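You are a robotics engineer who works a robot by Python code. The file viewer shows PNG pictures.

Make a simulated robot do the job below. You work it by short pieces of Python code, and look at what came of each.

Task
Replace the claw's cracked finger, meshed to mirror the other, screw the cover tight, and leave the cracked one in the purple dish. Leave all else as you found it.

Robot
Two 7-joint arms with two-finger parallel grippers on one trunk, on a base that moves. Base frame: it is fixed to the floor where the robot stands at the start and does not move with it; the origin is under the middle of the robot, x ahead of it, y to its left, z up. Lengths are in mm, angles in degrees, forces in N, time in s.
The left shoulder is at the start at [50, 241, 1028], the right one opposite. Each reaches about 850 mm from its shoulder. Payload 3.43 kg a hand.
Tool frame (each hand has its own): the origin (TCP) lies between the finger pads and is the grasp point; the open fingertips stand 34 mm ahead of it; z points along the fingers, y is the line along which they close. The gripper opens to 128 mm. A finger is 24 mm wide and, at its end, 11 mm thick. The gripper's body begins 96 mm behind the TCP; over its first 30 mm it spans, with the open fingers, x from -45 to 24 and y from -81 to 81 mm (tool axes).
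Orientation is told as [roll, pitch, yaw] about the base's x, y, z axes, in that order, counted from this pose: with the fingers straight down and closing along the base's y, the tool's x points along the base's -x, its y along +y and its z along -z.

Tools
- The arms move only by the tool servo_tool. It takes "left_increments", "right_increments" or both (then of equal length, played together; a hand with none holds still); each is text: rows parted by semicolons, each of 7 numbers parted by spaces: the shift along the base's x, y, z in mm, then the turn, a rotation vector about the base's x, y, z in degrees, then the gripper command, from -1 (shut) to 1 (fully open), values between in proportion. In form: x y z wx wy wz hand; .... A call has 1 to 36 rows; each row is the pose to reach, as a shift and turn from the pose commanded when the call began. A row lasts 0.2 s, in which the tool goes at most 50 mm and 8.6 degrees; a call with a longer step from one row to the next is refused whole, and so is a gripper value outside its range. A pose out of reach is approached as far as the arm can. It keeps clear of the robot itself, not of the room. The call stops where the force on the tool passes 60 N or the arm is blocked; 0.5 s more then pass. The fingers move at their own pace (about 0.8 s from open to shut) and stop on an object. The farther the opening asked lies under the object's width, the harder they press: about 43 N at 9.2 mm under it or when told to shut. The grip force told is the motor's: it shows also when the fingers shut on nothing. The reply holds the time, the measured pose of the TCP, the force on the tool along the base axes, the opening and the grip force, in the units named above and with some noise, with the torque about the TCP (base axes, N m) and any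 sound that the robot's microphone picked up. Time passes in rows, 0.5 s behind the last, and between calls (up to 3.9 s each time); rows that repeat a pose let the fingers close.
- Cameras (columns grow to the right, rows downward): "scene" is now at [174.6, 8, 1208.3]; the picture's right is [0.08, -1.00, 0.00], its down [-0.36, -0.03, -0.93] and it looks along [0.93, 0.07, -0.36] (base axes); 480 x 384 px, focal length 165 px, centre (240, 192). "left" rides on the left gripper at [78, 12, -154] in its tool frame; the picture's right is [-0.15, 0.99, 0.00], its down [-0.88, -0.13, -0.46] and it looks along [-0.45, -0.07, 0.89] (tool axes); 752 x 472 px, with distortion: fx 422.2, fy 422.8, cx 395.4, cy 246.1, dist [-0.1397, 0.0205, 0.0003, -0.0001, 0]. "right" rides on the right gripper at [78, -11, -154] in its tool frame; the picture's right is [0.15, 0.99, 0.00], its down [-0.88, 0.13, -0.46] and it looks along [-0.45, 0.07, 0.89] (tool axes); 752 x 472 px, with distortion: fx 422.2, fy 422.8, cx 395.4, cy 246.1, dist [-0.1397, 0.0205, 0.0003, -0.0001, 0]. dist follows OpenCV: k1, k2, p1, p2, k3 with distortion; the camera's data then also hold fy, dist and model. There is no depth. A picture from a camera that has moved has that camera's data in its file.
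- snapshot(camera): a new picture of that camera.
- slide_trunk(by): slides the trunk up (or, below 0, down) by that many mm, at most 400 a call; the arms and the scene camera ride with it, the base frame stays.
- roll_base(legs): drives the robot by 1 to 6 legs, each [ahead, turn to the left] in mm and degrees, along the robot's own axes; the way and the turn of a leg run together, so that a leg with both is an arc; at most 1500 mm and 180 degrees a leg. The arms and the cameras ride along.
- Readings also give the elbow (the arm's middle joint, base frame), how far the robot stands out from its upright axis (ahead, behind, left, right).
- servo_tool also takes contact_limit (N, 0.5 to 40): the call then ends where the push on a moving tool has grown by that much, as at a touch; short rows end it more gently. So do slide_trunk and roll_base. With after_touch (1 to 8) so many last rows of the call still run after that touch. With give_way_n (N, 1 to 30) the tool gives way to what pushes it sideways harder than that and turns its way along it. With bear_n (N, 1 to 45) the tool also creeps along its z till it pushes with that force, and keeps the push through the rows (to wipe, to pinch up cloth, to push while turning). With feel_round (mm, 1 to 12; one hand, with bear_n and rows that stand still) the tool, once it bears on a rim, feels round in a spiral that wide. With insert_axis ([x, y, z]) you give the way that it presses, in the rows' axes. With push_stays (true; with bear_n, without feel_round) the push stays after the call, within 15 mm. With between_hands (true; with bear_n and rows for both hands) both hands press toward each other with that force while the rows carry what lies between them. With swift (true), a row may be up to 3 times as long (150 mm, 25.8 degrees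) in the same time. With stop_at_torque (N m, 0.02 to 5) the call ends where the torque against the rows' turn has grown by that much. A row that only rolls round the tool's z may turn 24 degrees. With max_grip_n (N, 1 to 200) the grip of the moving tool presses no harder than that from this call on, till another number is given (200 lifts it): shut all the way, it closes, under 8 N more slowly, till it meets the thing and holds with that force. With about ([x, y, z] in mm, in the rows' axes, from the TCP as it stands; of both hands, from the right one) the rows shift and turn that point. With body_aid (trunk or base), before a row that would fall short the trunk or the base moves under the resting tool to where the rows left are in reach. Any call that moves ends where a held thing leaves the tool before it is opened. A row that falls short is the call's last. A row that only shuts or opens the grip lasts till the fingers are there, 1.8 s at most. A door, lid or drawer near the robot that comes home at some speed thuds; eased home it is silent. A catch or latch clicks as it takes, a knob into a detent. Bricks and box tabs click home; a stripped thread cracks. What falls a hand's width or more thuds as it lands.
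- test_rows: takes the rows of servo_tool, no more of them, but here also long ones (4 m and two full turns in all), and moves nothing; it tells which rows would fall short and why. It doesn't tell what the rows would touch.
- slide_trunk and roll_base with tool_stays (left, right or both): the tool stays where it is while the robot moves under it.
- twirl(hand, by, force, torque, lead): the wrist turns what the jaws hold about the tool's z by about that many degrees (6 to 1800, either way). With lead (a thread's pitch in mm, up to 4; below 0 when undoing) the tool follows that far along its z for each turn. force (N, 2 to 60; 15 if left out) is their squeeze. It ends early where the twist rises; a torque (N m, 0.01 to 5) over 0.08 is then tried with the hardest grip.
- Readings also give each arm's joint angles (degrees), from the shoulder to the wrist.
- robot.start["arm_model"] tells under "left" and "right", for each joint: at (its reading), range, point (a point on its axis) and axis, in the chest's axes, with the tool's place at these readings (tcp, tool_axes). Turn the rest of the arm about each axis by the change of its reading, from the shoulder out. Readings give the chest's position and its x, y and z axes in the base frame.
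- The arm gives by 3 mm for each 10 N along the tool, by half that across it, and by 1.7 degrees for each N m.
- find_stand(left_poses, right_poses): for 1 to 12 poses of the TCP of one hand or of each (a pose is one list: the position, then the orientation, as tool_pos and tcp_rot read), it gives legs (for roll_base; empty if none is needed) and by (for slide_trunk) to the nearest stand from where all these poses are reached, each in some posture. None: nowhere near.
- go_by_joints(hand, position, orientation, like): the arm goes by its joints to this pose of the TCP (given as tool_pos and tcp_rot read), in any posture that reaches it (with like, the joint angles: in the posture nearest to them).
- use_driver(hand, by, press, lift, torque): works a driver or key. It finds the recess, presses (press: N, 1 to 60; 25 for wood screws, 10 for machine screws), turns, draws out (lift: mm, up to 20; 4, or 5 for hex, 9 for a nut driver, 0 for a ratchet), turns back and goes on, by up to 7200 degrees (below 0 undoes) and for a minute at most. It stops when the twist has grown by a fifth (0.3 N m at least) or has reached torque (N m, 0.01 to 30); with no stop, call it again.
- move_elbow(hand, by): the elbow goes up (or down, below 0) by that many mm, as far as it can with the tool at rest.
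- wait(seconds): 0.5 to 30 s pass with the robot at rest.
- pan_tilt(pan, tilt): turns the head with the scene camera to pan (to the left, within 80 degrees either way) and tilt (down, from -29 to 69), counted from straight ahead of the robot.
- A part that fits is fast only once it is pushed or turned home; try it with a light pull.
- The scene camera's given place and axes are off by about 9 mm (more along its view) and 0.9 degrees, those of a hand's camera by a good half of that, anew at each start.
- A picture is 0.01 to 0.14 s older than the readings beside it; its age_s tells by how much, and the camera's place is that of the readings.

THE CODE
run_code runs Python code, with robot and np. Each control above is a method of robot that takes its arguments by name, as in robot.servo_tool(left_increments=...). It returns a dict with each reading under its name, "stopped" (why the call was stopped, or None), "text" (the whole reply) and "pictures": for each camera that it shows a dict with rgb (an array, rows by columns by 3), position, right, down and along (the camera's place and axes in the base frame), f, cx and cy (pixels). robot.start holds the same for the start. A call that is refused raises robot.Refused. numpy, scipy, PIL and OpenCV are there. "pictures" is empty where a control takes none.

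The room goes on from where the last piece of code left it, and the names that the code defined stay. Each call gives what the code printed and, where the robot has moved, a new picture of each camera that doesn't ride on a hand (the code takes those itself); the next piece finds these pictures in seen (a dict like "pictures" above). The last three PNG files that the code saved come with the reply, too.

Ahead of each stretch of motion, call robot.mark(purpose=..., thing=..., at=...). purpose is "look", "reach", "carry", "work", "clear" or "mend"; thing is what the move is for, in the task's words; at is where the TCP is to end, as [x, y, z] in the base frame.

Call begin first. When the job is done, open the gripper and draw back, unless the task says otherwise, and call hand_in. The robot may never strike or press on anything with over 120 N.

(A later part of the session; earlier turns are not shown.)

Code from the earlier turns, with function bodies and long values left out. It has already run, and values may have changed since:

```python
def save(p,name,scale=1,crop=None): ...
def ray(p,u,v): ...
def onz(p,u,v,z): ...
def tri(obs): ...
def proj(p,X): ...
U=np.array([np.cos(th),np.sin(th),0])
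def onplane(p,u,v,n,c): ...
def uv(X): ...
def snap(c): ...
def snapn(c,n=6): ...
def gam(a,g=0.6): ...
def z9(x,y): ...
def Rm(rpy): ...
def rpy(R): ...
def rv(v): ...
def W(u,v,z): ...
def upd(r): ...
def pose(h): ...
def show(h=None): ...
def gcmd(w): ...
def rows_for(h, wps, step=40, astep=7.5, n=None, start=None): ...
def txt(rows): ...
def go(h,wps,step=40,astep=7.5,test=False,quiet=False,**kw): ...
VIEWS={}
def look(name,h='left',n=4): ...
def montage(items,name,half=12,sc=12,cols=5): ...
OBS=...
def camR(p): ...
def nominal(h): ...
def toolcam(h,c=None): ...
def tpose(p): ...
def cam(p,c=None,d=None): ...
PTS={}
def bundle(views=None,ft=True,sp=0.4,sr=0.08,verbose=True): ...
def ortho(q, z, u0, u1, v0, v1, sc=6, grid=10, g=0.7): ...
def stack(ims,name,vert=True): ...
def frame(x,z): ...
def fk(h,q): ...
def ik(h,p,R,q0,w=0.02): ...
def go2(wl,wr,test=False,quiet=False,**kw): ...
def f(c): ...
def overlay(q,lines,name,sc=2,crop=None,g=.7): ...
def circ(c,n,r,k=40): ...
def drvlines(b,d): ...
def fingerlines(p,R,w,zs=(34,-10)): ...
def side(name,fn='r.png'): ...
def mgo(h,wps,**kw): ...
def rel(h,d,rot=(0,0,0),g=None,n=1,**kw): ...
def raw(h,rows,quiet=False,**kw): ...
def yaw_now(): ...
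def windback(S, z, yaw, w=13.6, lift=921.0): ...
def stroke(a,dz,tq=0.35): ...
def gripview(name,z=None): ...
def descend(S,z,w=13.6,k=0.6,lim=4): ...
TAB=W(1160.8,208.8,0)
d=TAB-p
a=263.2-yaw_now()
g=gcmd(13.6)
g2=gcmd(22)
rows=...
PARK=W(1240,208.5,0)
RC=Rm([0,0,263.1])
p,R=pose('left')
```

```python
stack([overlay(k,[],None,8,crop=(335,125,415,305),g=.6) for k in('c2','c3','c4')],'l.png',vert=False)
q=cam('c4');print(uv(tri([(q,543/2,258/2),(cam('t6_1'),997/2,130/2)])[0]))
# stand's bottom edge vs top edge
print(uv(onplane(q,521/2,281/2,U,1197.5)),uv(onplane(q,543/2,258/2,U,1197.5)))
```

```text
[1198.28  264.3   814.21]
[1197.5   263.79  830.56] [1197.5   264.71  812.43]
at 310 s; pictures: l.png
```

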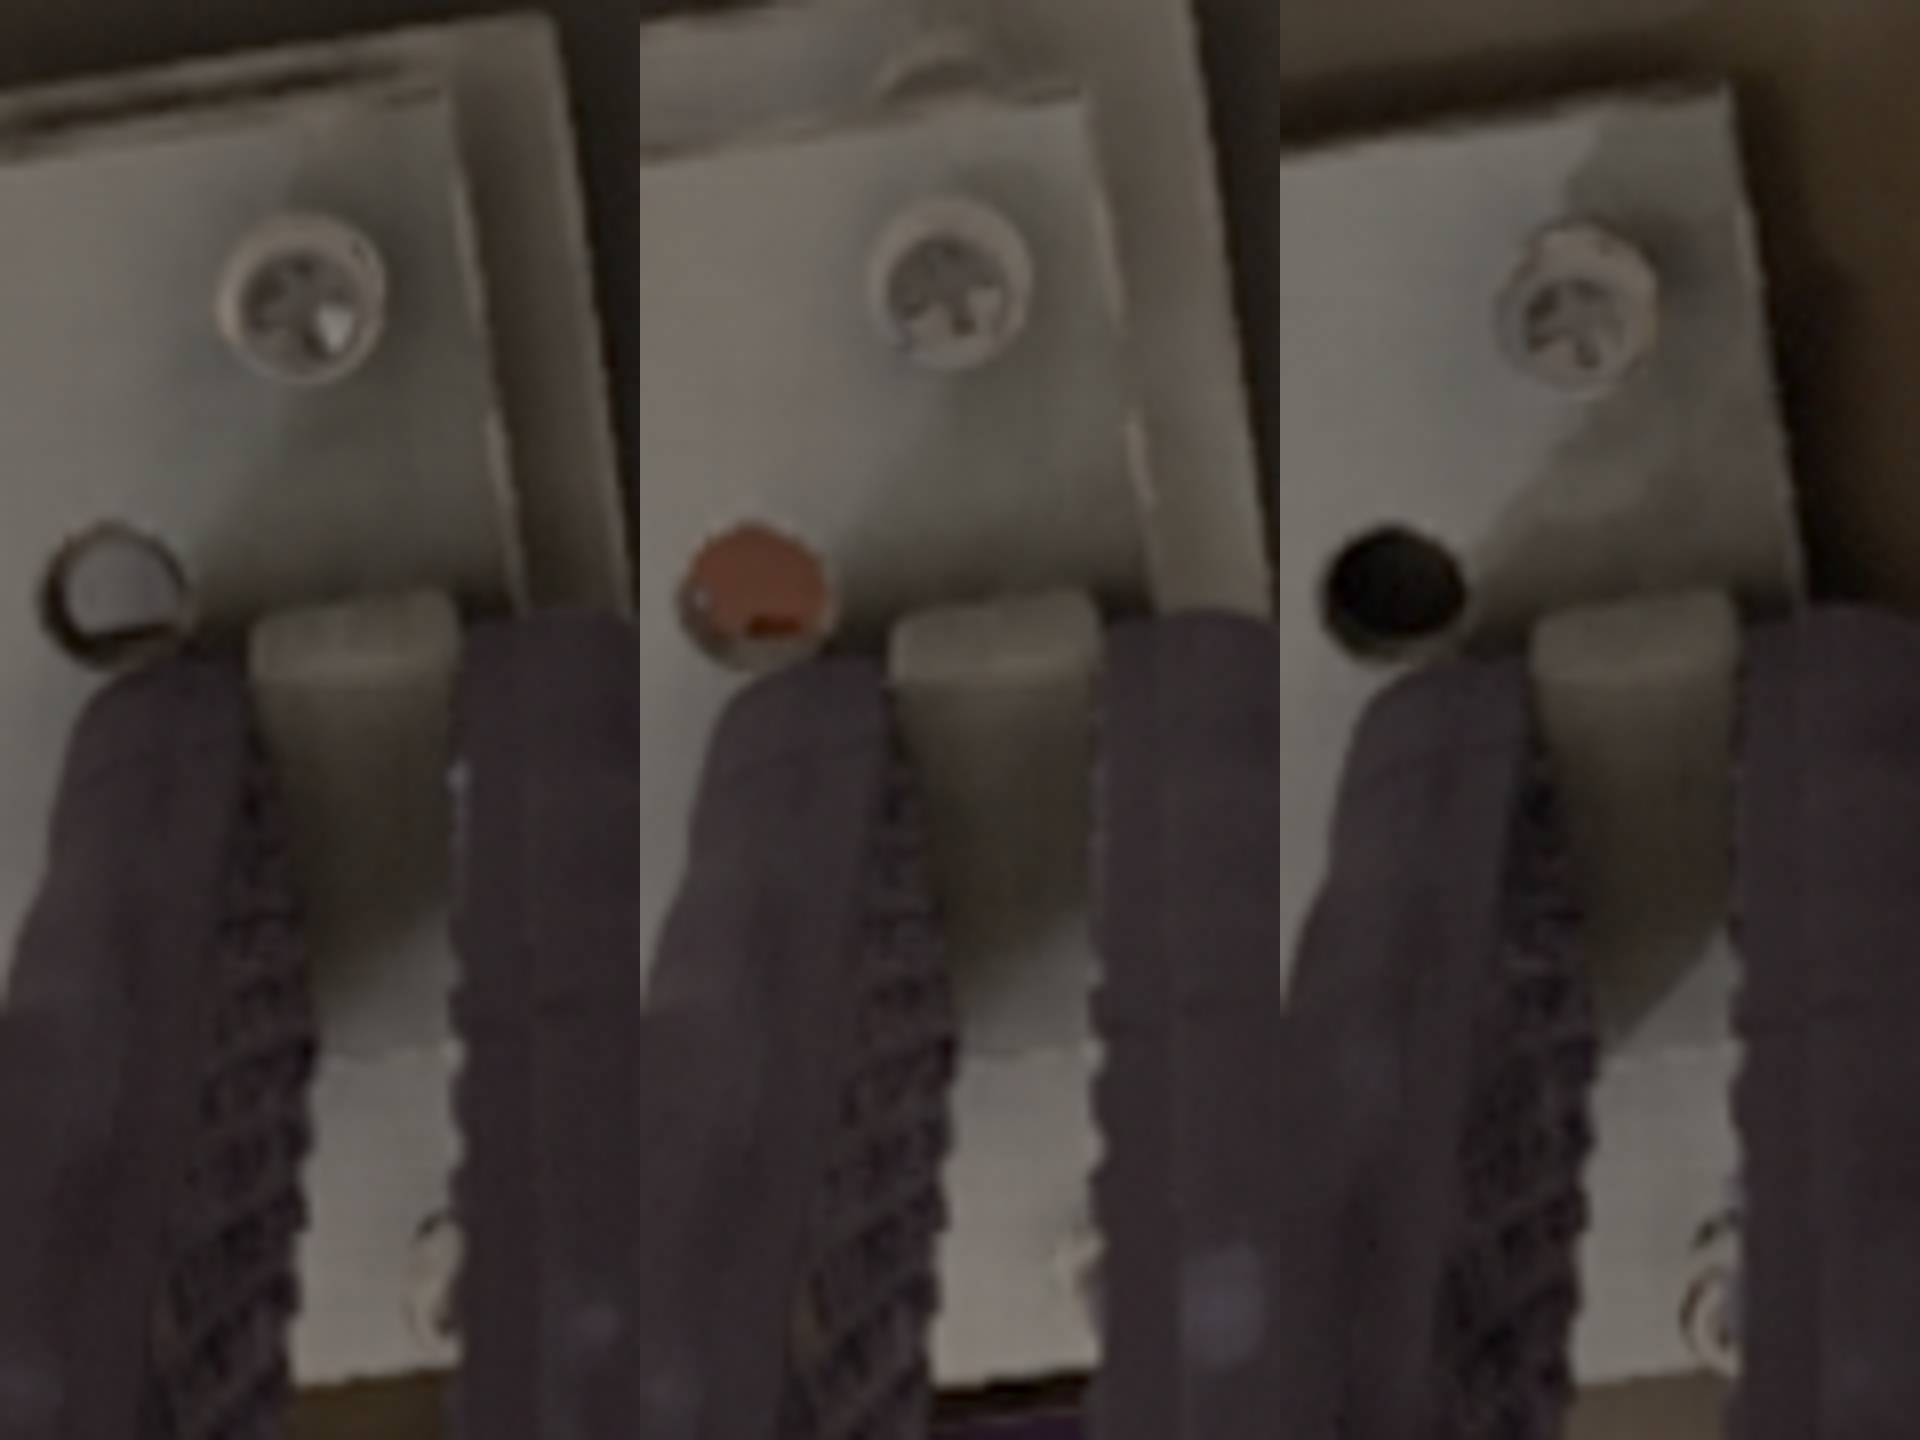

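```python
COV_PARK=pose('left');p,R=COV_PARK
F0=W(1114,186,0);RF=Rm([0,0,173.2]);g=gcmd(24)
robot.mark(purpose='reach',thing='cracked finger',at=list(F0+[0,0,888]))
mgo('left',[(None,None,g,1),(p+[0,0,22],R,g,1),(p+W(-3,0,55),Rm([0,0,256]),g,1),(p+W(-15,-3,85),Rm([0,0,248]),g,1),(F0+W(12,0,928),RF,g,9)])
look('f0');overlay('f0',[],'l.png',2,g=.6)
stack([ortho(k,863,1060,1180,160,260,sc=8) for k in('t6_1','f0')],'m1.png',vert=False)
```

```text
left pos [1138.5, 50.6, 927.3] uv [1124.5   185.05  927.3 ] rot [-0.1, -0.2, 173.0] F [0.4, -0.7, 0.4] T [0.02, 0.02, 0.0] w 24.0 g 0.0 
   J [59.6, 84.3, -61.9, 98.3, -93.0, 88.5, 35.4] elbow uv [ 869.77  345.82 1173.  ]
stopped None clock 313.6 chest [554.5, -194.8, 1190.3]
  > left joints allow a turn about the tool's z of: [200.0, -130.0]
  > stops so far: 1
at 314 s; pictures: scene, l.png, m1.png
```

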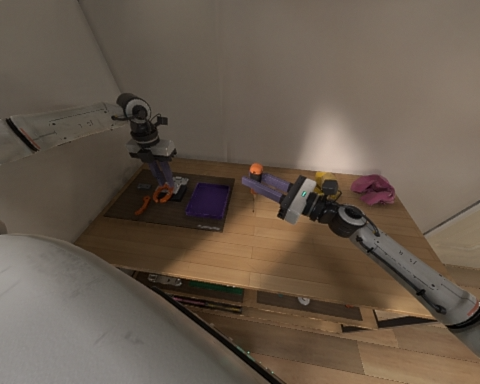

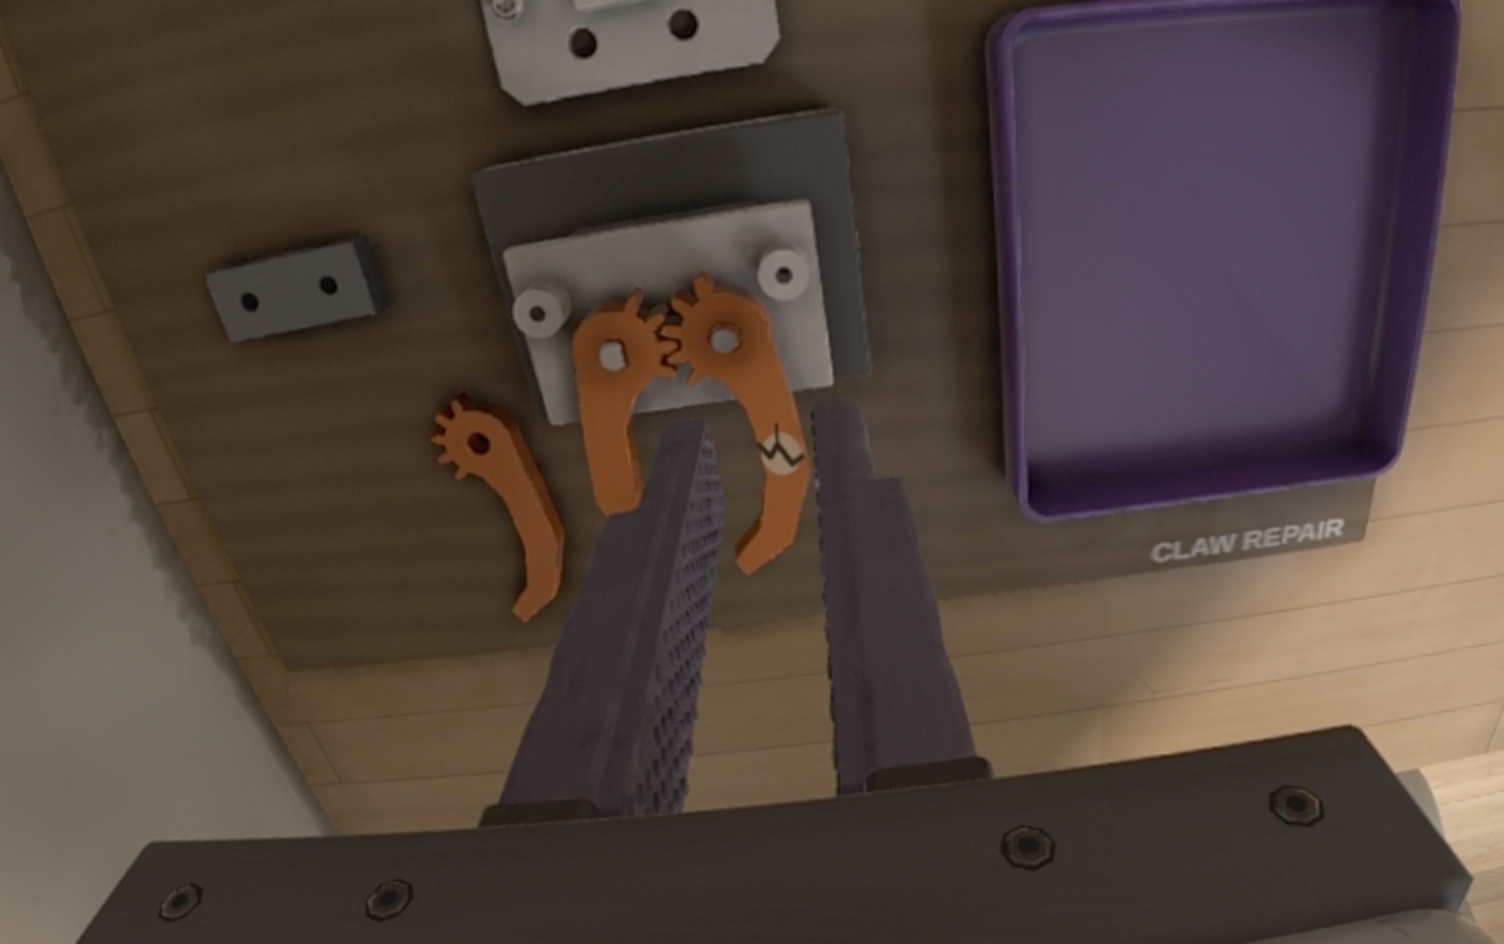

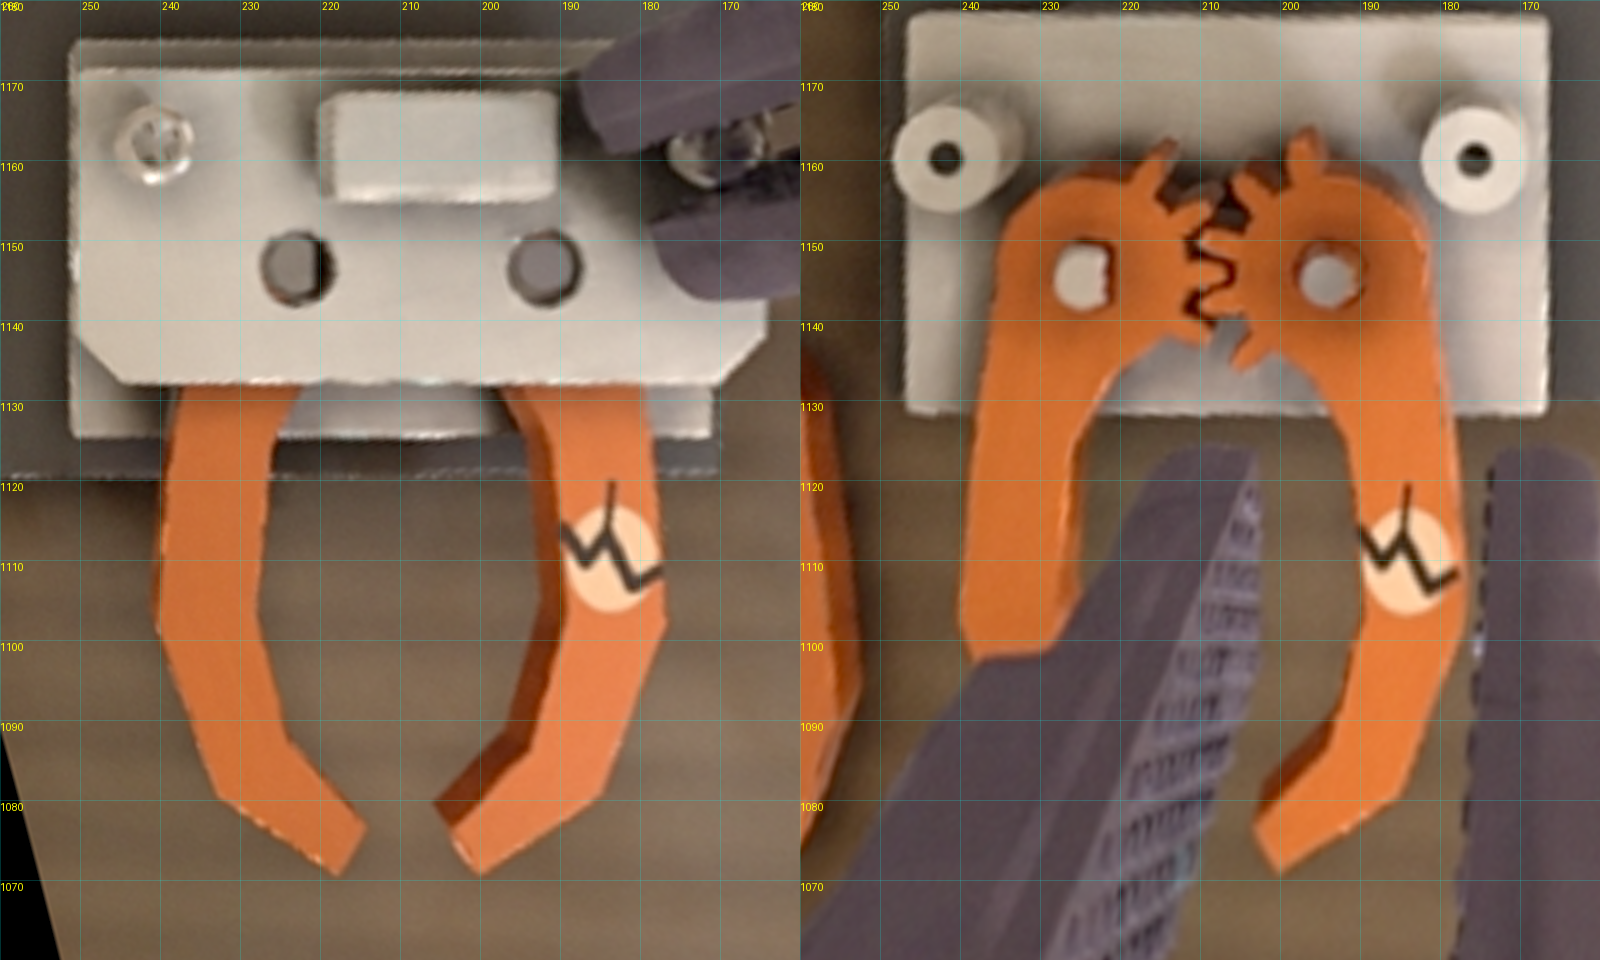

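```python
OBS['f0']=dict(postL=(537.5/2,314/2),postR=(784/2,274.5/2),hub=(478.5/2,443.5/2),b1=(328.5/2,285.5/2),b2=(250/2,302/2),pinR=(724/2,341/2),ktip=(748/2,575/2),ktip2=(735/2,553/2),ntip=(524/2,622/2),ntip2=(512/2,606/2),plFR=(833/2,384/2),plBR=(809/2,200/2),plFL=(551/2,425/2),plBL=(504/2,250/2))
OBS['c4']=dict(postL=(318.5/2,468/2),postR=(435/2,731/2),hub=(151/2,220/2),pinR=(341/2,685/2),ktip=(76/2,668/2),plFL=(183/2,432/2))
OBS['t6_1']=dict(ktip=(440/2,238/2),pL=(770.5/2,241/2),pR=(733/2,361.5/2),plFL=(717/2,93/2),plBL=(926/2,162/2),gtip=(451/2,167/2),gtip2=(471/2,190/2))
OBS['t0'].update(ktip=(280+1071/4,110+441/4),ktip2=(280+1032/4,110+468/4),ntip=(280+1168/4,110+778/4),ntip2=(280+1138/4,110+799/4),gtip=(280+1067/4,110+549/4))
OBS['a1'].update(ktip=(390+319/6,60+173/6),ktip2=(390+368/6,60+226/6),gtip=(390+476/6,60+133/6))
OBS['a3'].update(ntip=(1375/2,146/2),ntip2=(1368/2,165/2))
items=[(k+' '+n,VIEWS[k],xy) for k in('f0','c4','t6_1') for n,xy in OBS[k].items()]
montage(items,'m1.png',cols=7,sc=9)
bundle()
```

```text
cal [ 7.76  6.61  0.57 -0.14 -0.29 -0.16 11.86  1.11 -0.02] sd [0.41 0.33 0.97 0.06 0.08 0.1  0.21 0.27 0.69] cost 38.74893177169339 251
a0 [ 0.13  0.01  0.06  0.01 -0.04 -0.01]
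a1 [-0.19  0.42 -0.02  0.04 -0.   -0.02]
a2 [ 0.34 -0.51 -0.18 -0.04  0.04  0.09]
a3 [-0.55  0.52 -0.03  0.01  0.    0.  ]
a4 [ 0.17 -0.17 -0.05  0.   -0.01 -0.01]
s0 [-0.    0.09 -0.02  0.    0.01 -0.  ]
t0 [ 0.05 -0.32 -0.03  0.02  0.01  0.05]
t1 [-0.39  0.27  0.03  0.01  0.01 -0.  ]
f0 [ 0.09 -0.01  0.39  0.04 -0.04 -0.05]
c4 [ 0.19 -0.45 -0.05 -0.03 -0.    0.  ]
t6_1 [-0.08  0.11 -0.01  0.01  0.   -0.02]
b1 [1201.74  182.66  818.87] [1171.66  323.66  818.87] [0.31 0.41 1.08]
b2 [1205.47  212.76  818.34] [1171.8   353.99  818.34] [0.38 0.56 1.19]
cBL [1192.02  110.38  868.29] [1170.57  250.74  868.29] [0.26 0.38 1.09]
cBR [1181.88   27.14  868.28] [1170.35  166.89  868.28] [0.37 0.29 1.22]
dtip [1258.91 -103.7   812.89] [1262.33   46.09  812.89] [0.89 0.64 1.57]
gtip [1087.94   89.39  860.96] [1069.7   217.58  860.96] [0.38 0.34 1.14]
hub [1135.31  157.93  816.75] [1108.62  291.25  816.75] [0.3  0.33 1.03]
ktip [1085.67   72.01  860.39] [1069.51  200.05  860.39] [0.38 0.32 1.05]
ktip2 [1092.79   74.93  859.71] [1076.23  203.79  859.71] [0.52 0.4  1.62]
matFR [ 999.38 -159.87  805.11] [1011.28  -40.41  805.11] [0.65 0.7  1.69]
ntip [1059.83  174.27  815.08] [1031.74  298.53  815.08] [0.97 1.19 2.06]
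ntip2 [1066.22  176.9   815.76] [1037.78  301.9   815.76] [1.02 1.38 2.31]
pL [1164.61   86.49  867.8 ] [1146.18  223.78  867.8 ] [0.21 0.22 1.01]
pR [1161.11   56.65  868.01] [1146.24  193.74  868.01] [0.2  0.2  0.98]
pinR [1161.06   56.5   867.28] [1146.21  193.58  867.28] [0.28 0.25 1.03]
plBL [1197.86  109.48  850.82] [1176.47  250.54  850.82] [0.23 0.26 1.09]
plFL [1146.34  115.3   852.32] [1124.62  250.22  852.32] [0.29 0.26 1.04]
postL [1180.69  102.7   863.35] [1160.23  241.78  863.35] [0.26 0.25 1.02]
postR [1172.94   36.96  863.66] [1160.31  175.58  863.66] [0.28 0.28 1.04]
sL [1180.89  102.67  872.21] [1160.43  241.77  872.21] [0.26 0.31 1.06]
sR [1172.88   37.26  871.4 ] [1160.22  175.88  871.4 ] [0.25 0.25 1.07]
[ 0.13  0.04 -0.23 -0.38 -0.4   0.65  0.04 -0.62 -0.6   0.61 -0.32 -0.23]
at 314 s; pictures: m1.png
```

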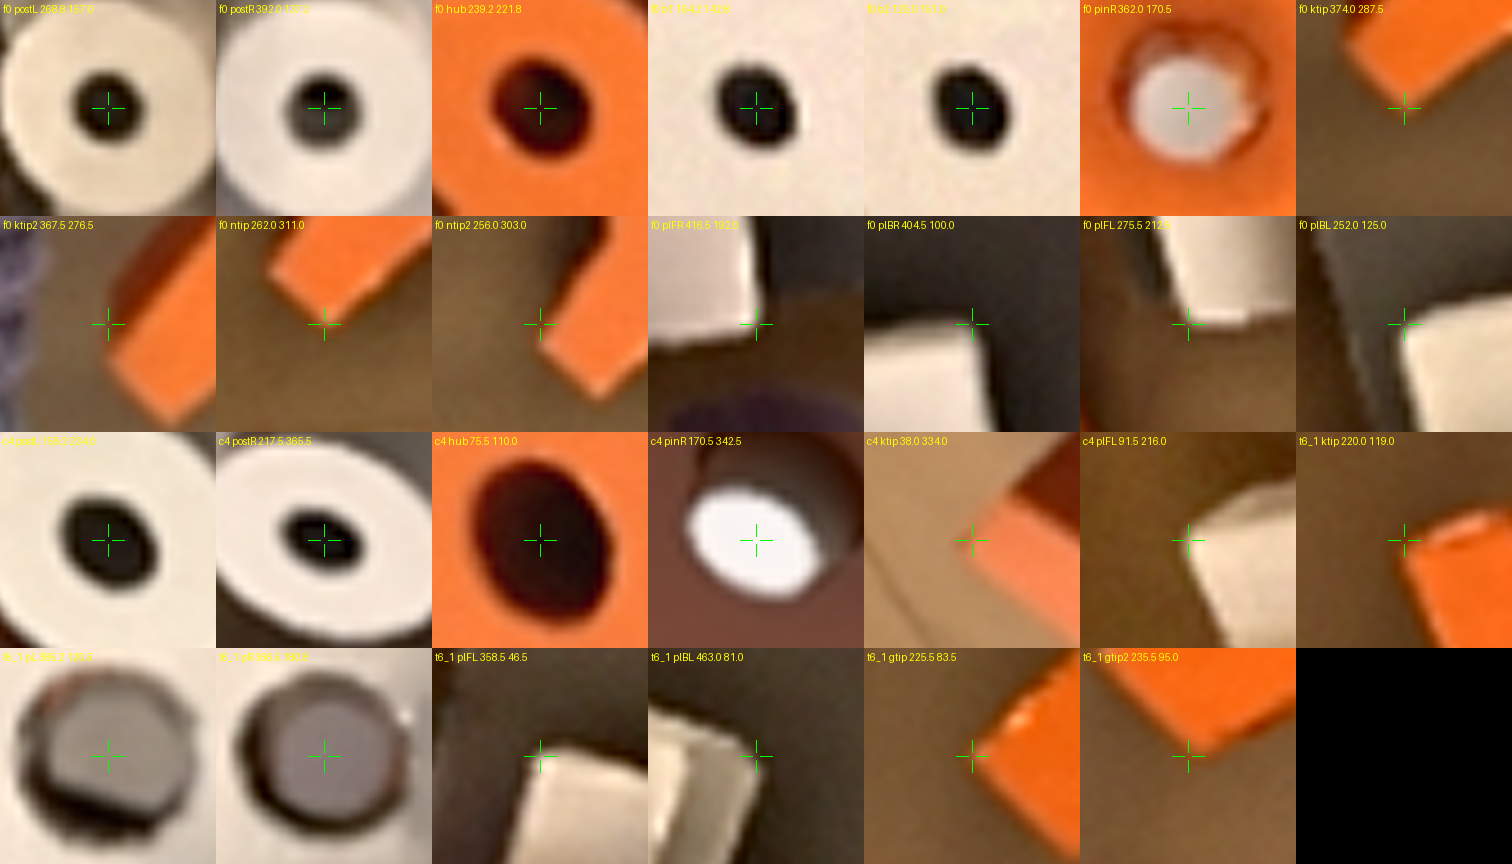

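```python
OBS['f0']['ktip2']=(367.2,280.4);OBS['f0']['ntip2']=(255.6,305.2);OBS['f0']['ktip']=(374.2,287.9);OBS['f0']['postR']=(392,137.6);OBS['f0']['plBL']=(251.5,125.5)
for k in OBS:
    for n in list(OBS[k]):
        if n.startswith('pl'): OBS[k]['q'+n[2:]]=OBS[k].pop(n)
bundle(verbose=False)
stack([ortho('f0',861,1062,1168,170,218,sc=11,grid=5),ortho('f0',816.5,1024,1130,268,316,sc=11,grid=5),ortho('a3',816.5,1024,1130,268,316,sc=11,grid=5)],'m1.png',vert=False)
for a,b in(('pinR','ktip'),('hub','ntip'),('pL','gtip'),('pinR','ktip2'),('hub','ntip2')):
    d=uv(PTS[b]-PTS[a]);print(a,b,d,np.hypot(d[0],d[1]),np.degrees(np.arctan2(d[1],-d[0])))
```

```text
cal [ 7.72  6.62  0.57 -0.14 -0.28 -0.15 11.86  1.1  -0.02] sd [0.41 0.33 0.98 0.06 0.08 0.1  0.21 0.27 0.69] cost 27.816623797170795 251
pinR ktip [-76.78   6.5   -6.82] 77.05039024458043 4.8427115557249785
hub ntip [-76.74   7.16  -1.4 ] 77.06827768600529 5.327659987555567
pL gtip [-76.46  -6.18  -6.69] 76.70900024549303 -4.621409933371178
pinR ktip2 [-70.51  10.05  -5.86] 71.22103973146054 8.11023912563132
hub ntip2 [-70.82  10.62  -0.61] 71.61172506449745 8.529416342679882
at 314 s; pictures: m1.png
```

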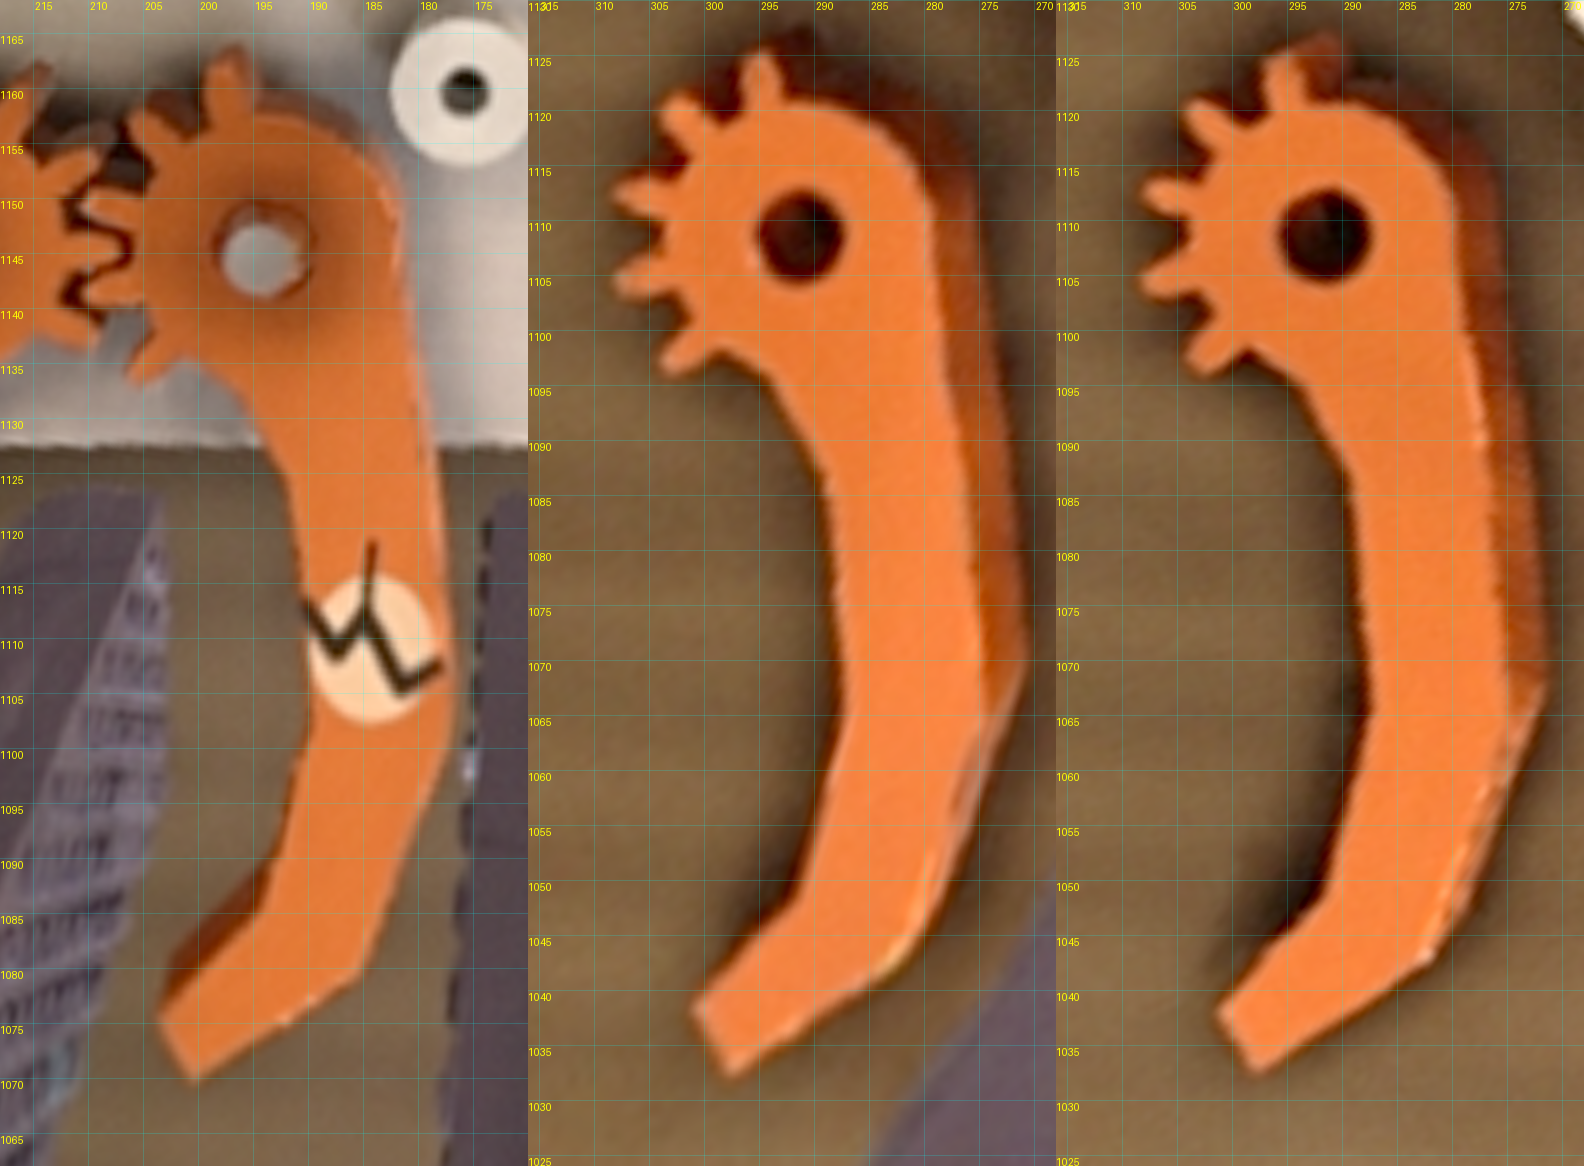

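```python
q=cam('f0');print('wall',uv(onz(q,0,140/2,804)),uv(onz(q,255/2,722/2,804)),uv(onz(cam('a3'),1150/2,655/2,804)))
print('dish',[uv(onz(q,x/2,y/2,832)) for x,y in((1000,20),(1030,518),(1398,470),(1455,5))])
F0=W(1112.5,184.8,0);RF=Rm([0,0,179])
robot.mark(purpose='reach',thing='cracked finger',at=list(F0+[0,0,889]))
go('left',[(F0+[0,0,905],RF,gcmd(24),2)],quiet=True);print(uv(pose('left')[0]))
descend(F0,889.3,w=24)
look('f1');overlay('f1',[],'l.png',5,crop=(250,100,480,330),g=.6)
```

```text
wall [1245.16  440.19  804.  ] [984.64 452.87 804.  ] [1186.3  449.4  804. ]
dish [array([1214.32,  108.94,  832.  ]), array([1059.59,  106.23,  832.  ]), array([1058.37,  -28.9 ,  832.  ]), array([1209.61,  -27.17,  832.  ])]
[1112.56  183.82  905.9 ]
down [ -0.26  -0.01 889.1 ] tool err [ 0.26  0.02 -0.  ] None [0.3, 0.1, 0.9]
at 316 s; pictures: scene, l.png
```

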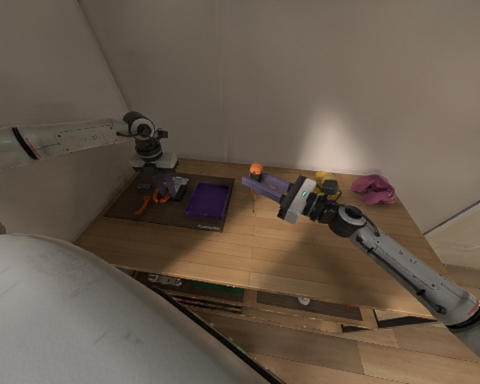

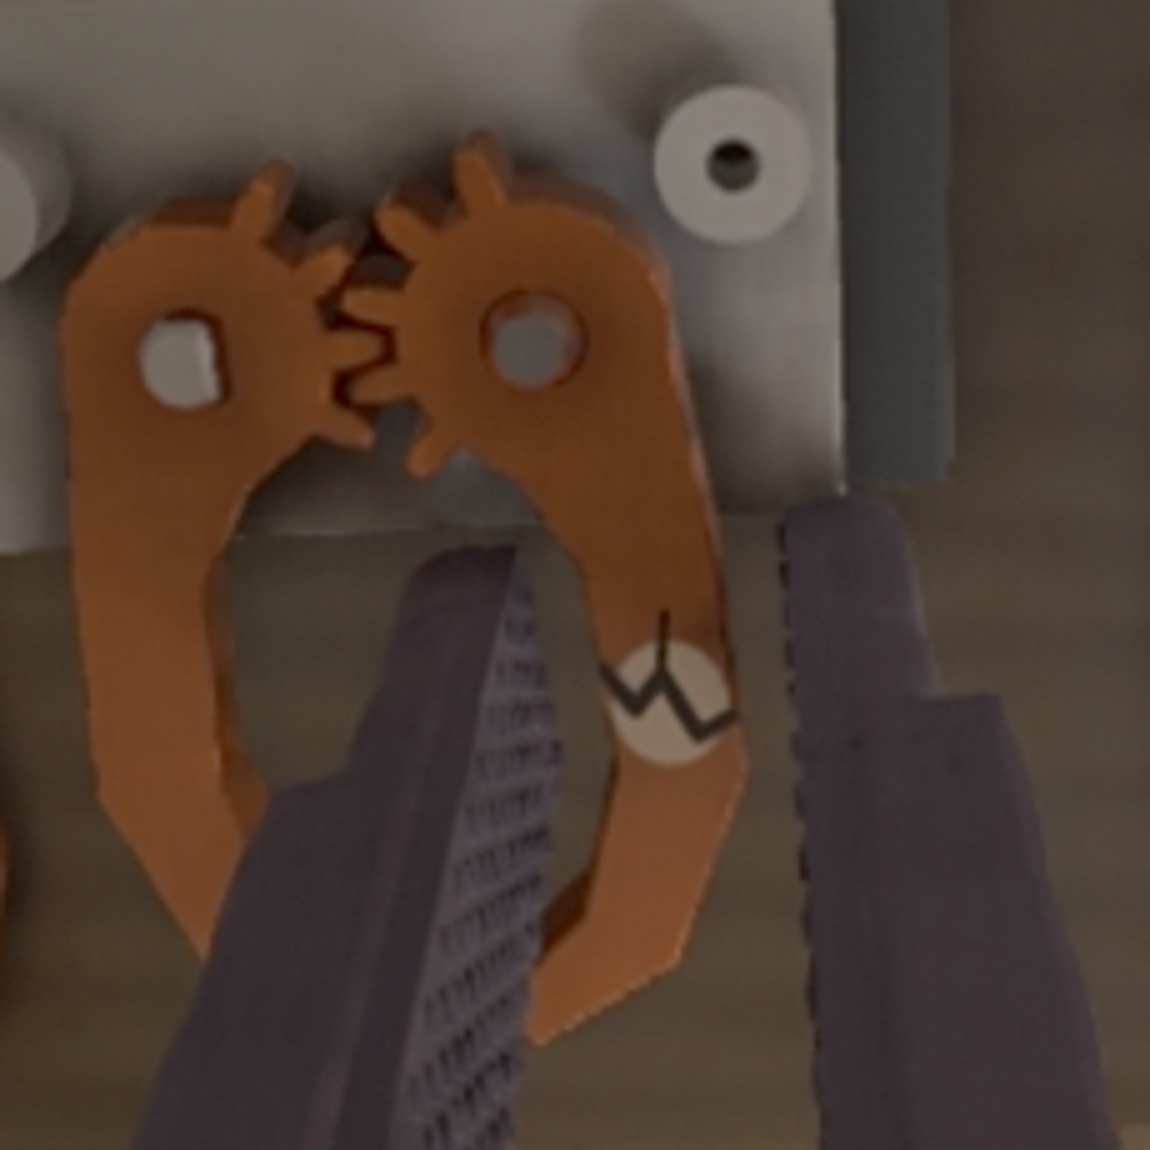

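```python
raw('left',[[0,0,0,0,0,0,-1]],max_grip_n=30);look('f2');FIN_PICK=pose('left')
DISH=W(1130,40,0)
robot.mark(purpose='carry',thing='cracked finger',at=list(DISH+[0,0,848]))
raw('left',[[0,0,z,0,0,0,-1] for z in(2,5,9,13,17,21,25)],contact_limit=8)
look('f3');stack([overlay(k,[],None,5,crop=(260,100,450,330),g=.6) for k in('f2','f3')],'l.png',vert=False)
```

```text
left pos [1127.5, 50.8, 887.7] uv [1113.55  183.94  887.7 ] rot [0.2, -0.2, 178.9] F [0.6, -1.6, 0.2] T [-0.04, 0.0, -0.04] w 12.3 g 27.2 
   J [54.9, 85.3, -64.7, 100.3, -94.2, 81.0, 42.7] elbow uv [ 865.74  344.13 1173.1 ]
stopped None clock 316.5 chest [554.5, -195.0, 1190.2]
  > left_mean force: [0.2, -0.36, 0.2]
  > right_mean force: [-0.22, 0.06, -0.03]
  > left joints allow a turn about the tool's z of: [210.0, -130.0]
  > stops so far: 1
left pos [1125.8, 53.2, 912.9] uv [1111.58  186.12  912.9 ] rot [0.1, -0.2, 179.1] F [-0.2, -0.5, 0.5] T [-0.01, -0.01, 0.01] w 12.2 g 27.5 
   J [56.7, 86.3, -62.7, 101.3, -93.0, 84.7, 42.8] elbow uv [ 860.17  346.08 1178.6 ]
stopped None clock 318.3 chest [554.4, -194.8, 1190.3]
  > left joints allow a turn about the tool's z of: [210.0, -130.0]
  > stops so far: 1
at 318 s; pictures: scene, l.png
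```

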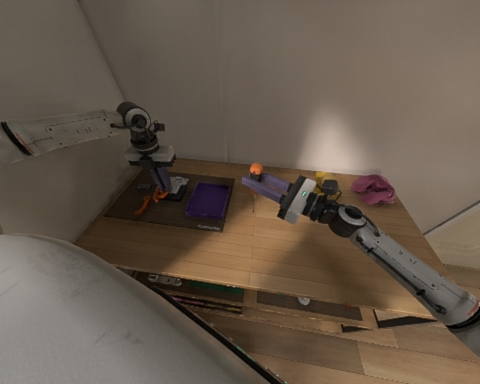

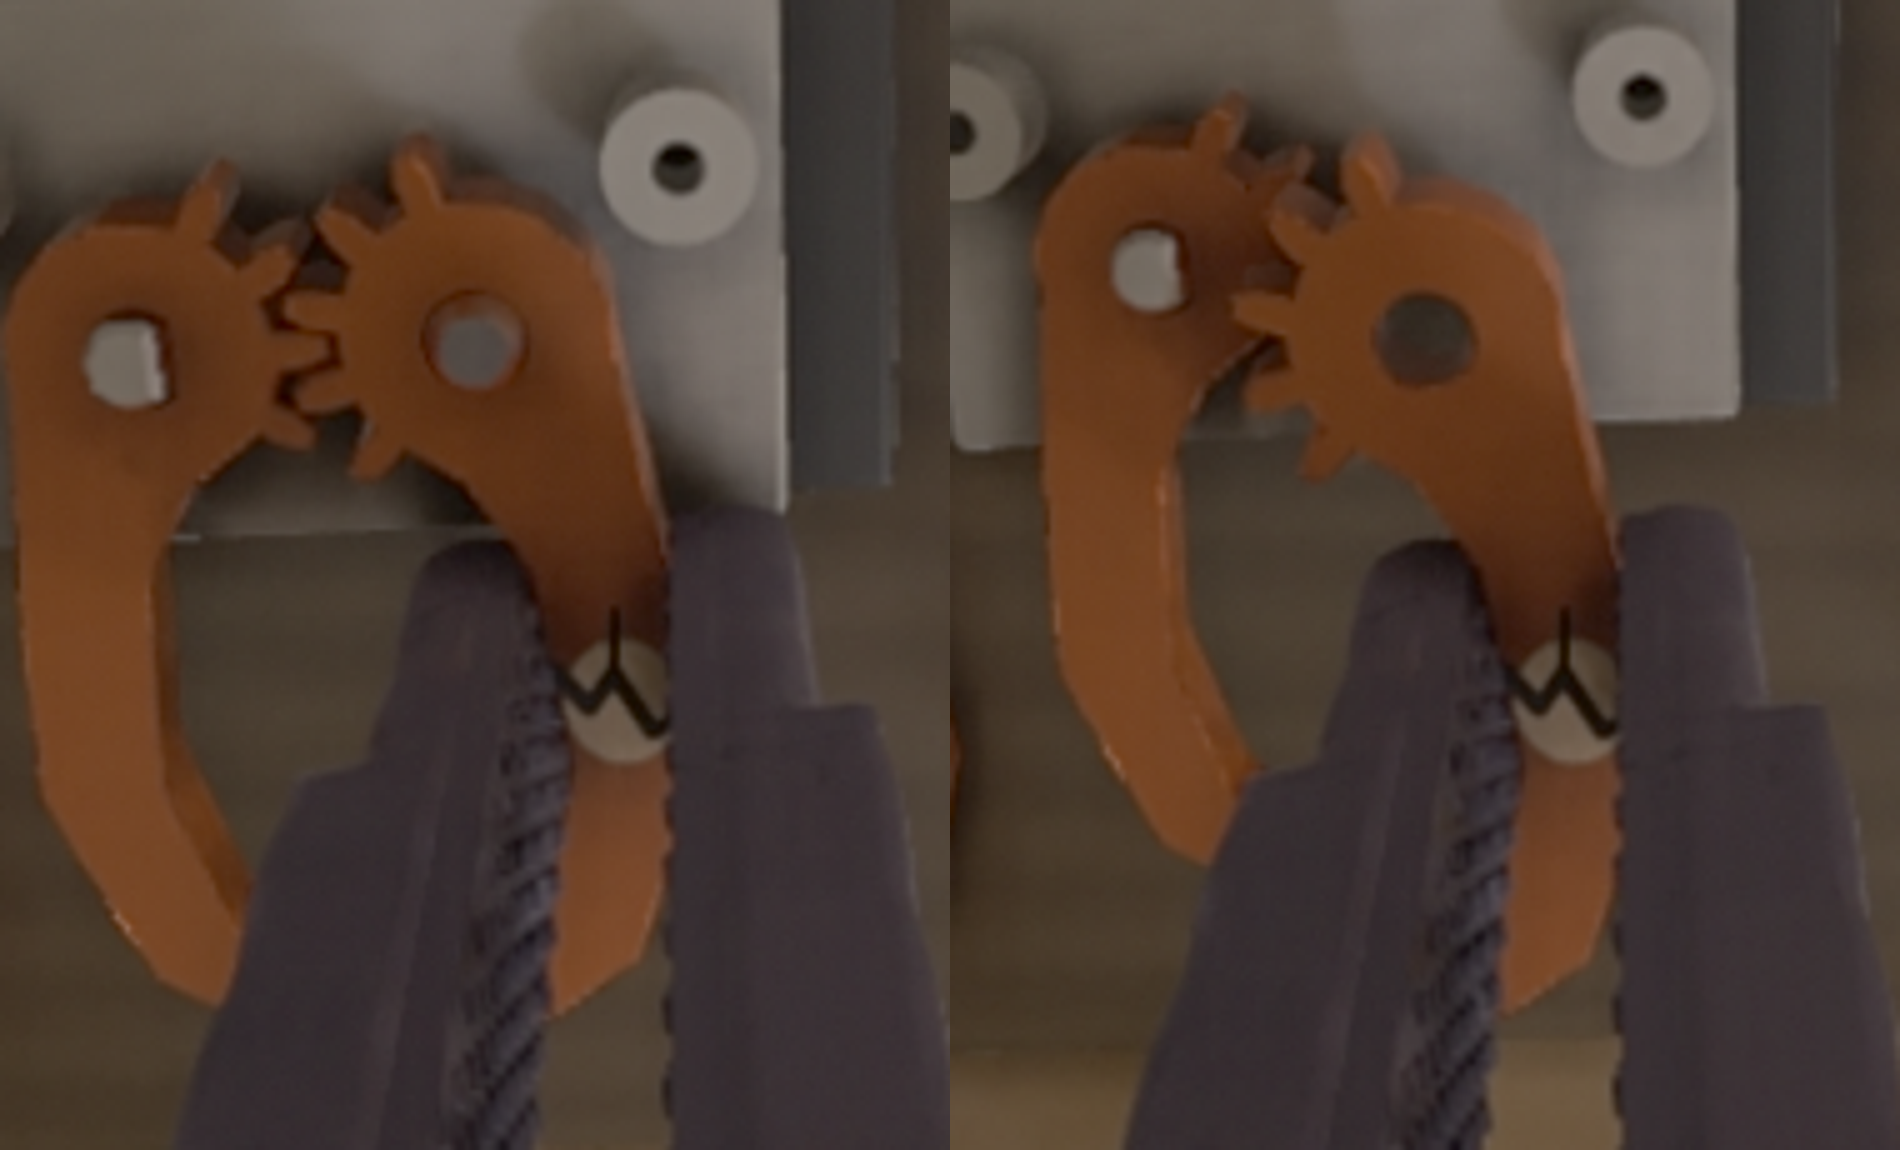

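```python
DISH=W(1130,46,0);p,R=pose('left')
mgo('left',[(p+W(2,-25,3),R,-1,1),(p+W(7,-65,0),R,-1,1),(p+W(13,-105,-10),R,-1,1),(DISH+W(0,8,884),R,-1,1),(DISH+[0,0,858],R,-1,1)],quiet=True)
raw('left',[[0,0,-z,0,0,0,-1] for z in(4,7,9,11,13,15,17,19)],contact_limit=3)
look('f4');overlay('f4',[],'l.png',2,g=.6)
```

```text
left pos [1128.9, -89.5, 846.4] uv [1131.56   44.8   846.4 ] rot [0.1, -0.3, 179.0] F [-0.3, -1.3, 1.4] T [0.04, -0.01, 0.0] w 12.2 g 27.6 
   J [58.3, 63.1, -68.1, 96.6, -104.2, 84.9, 59.6] elbow uv [ 937.25  274.   1113.2 ]
stopped stopped in row 6 (left hand): the force on the tool changed by as much as was asked; the commanded pose now lies on the row's line, as far along as the tool got clock 321.6 chest [554.4, -194.9, 1190.6]
  > left joints allow a turn about the tool's z of: [230.0, -110.0]
  > stops so far: 1
  > stopped in row 6 (left hand): the force on the tool changed by as much as was asked; the commanded pose now lies on the row's line, as far along as the tool got
at 322 s; pictures: scene, l.png
```

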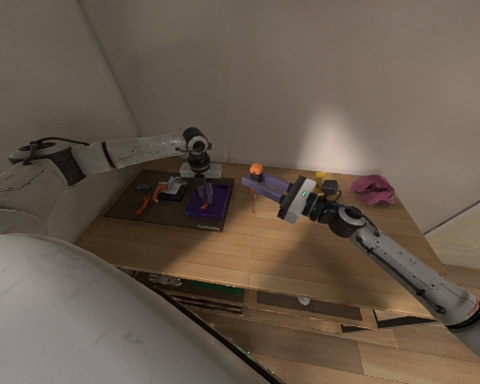

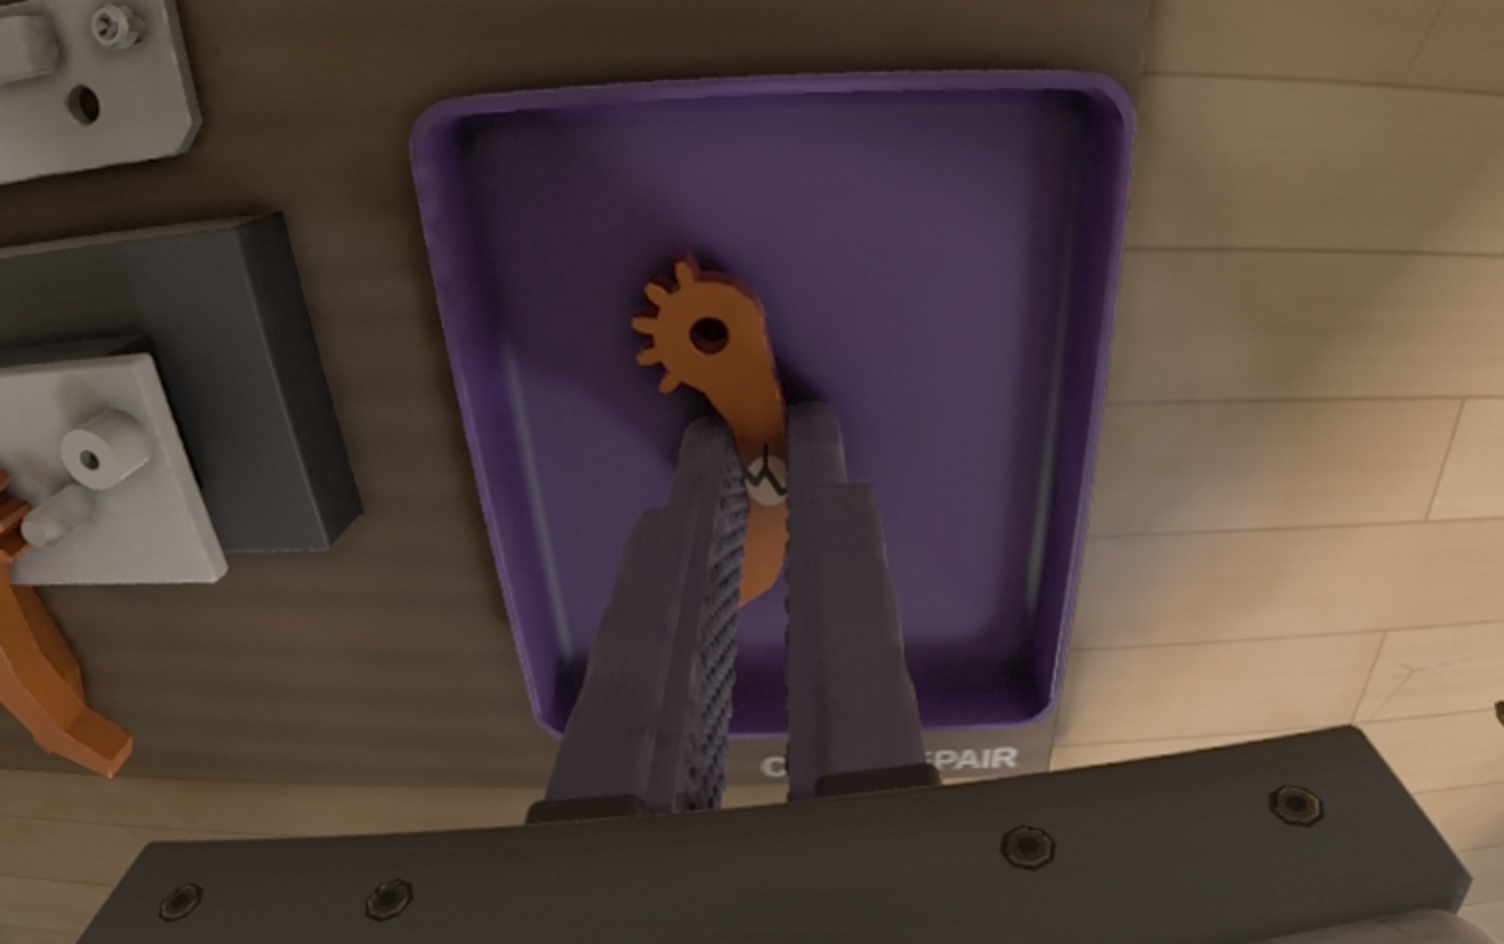

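```python
p,R=pose('left');g=gcmd(24)
N0=(PTS['hub']-PTS['pinR'])*[1,1,0]+W(1112.3,184.8+0.3,0);RN=Rm([0,0,178.6]);print(uv(N0))
robot.mark(purpose='clear',thing='cracked finger',at=list(p+[0,0,50]))
mgo('left',[(None,None,g,1),(p+[0,0,25],R,g,1),(p+W(0,15,52),R,g,1)],quiet=True)
robot.mark(purpose='reach',thing='spare finger',at=list(N0+[0,0,846]))
upd(robot.move_elbow(hand='left',by=-85));show('left')
go('left',[(W(1115,110,918),R,g,2),(W(1088,235,918),RN,g,4)])
```

```text
[1074.67  282.76    0.  ]
left pos [1130.9, -75.3, 897.3] uv [1131.86   59.13  897.3 ] rot [0.2, -0.3, 179.1] F [0.2, 0.0, -0.6] T [-0.01, -0.02, 0.0] w 24.2 g 0.0 
   J [35.8, 53.9, -26.0, 99.6, -116.6, 108.4, 52.6] elbow uv [ 923.55  259.68 1048.  ]
stopped None clock 324.4 chest [554.5, -194.9, 1191.0]
  > stops so far: 1
left pos [1108.3, 103.4, 919.3] uv [1088.26  233.9   919.3 ] rot [0.2, 0.0, 178.6] F [-0.5, 0.6, -1.1] T [0.0, 0.03, -0.02] w 24.2 g 0.1 
   J [13.9, 102.4, -31.1, 103.6, -81.6, 71.0, 35.0] elbow uv [ 829.67  356.14 1248.7 ]
stopped None clock 326.0 chest [554.4, -194.7, 1190.4]
  > left joints allow a turn about the tool's z of: [200.0, -140.0]
  > stops so far: 1
at 326 s; pictures: scene
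```

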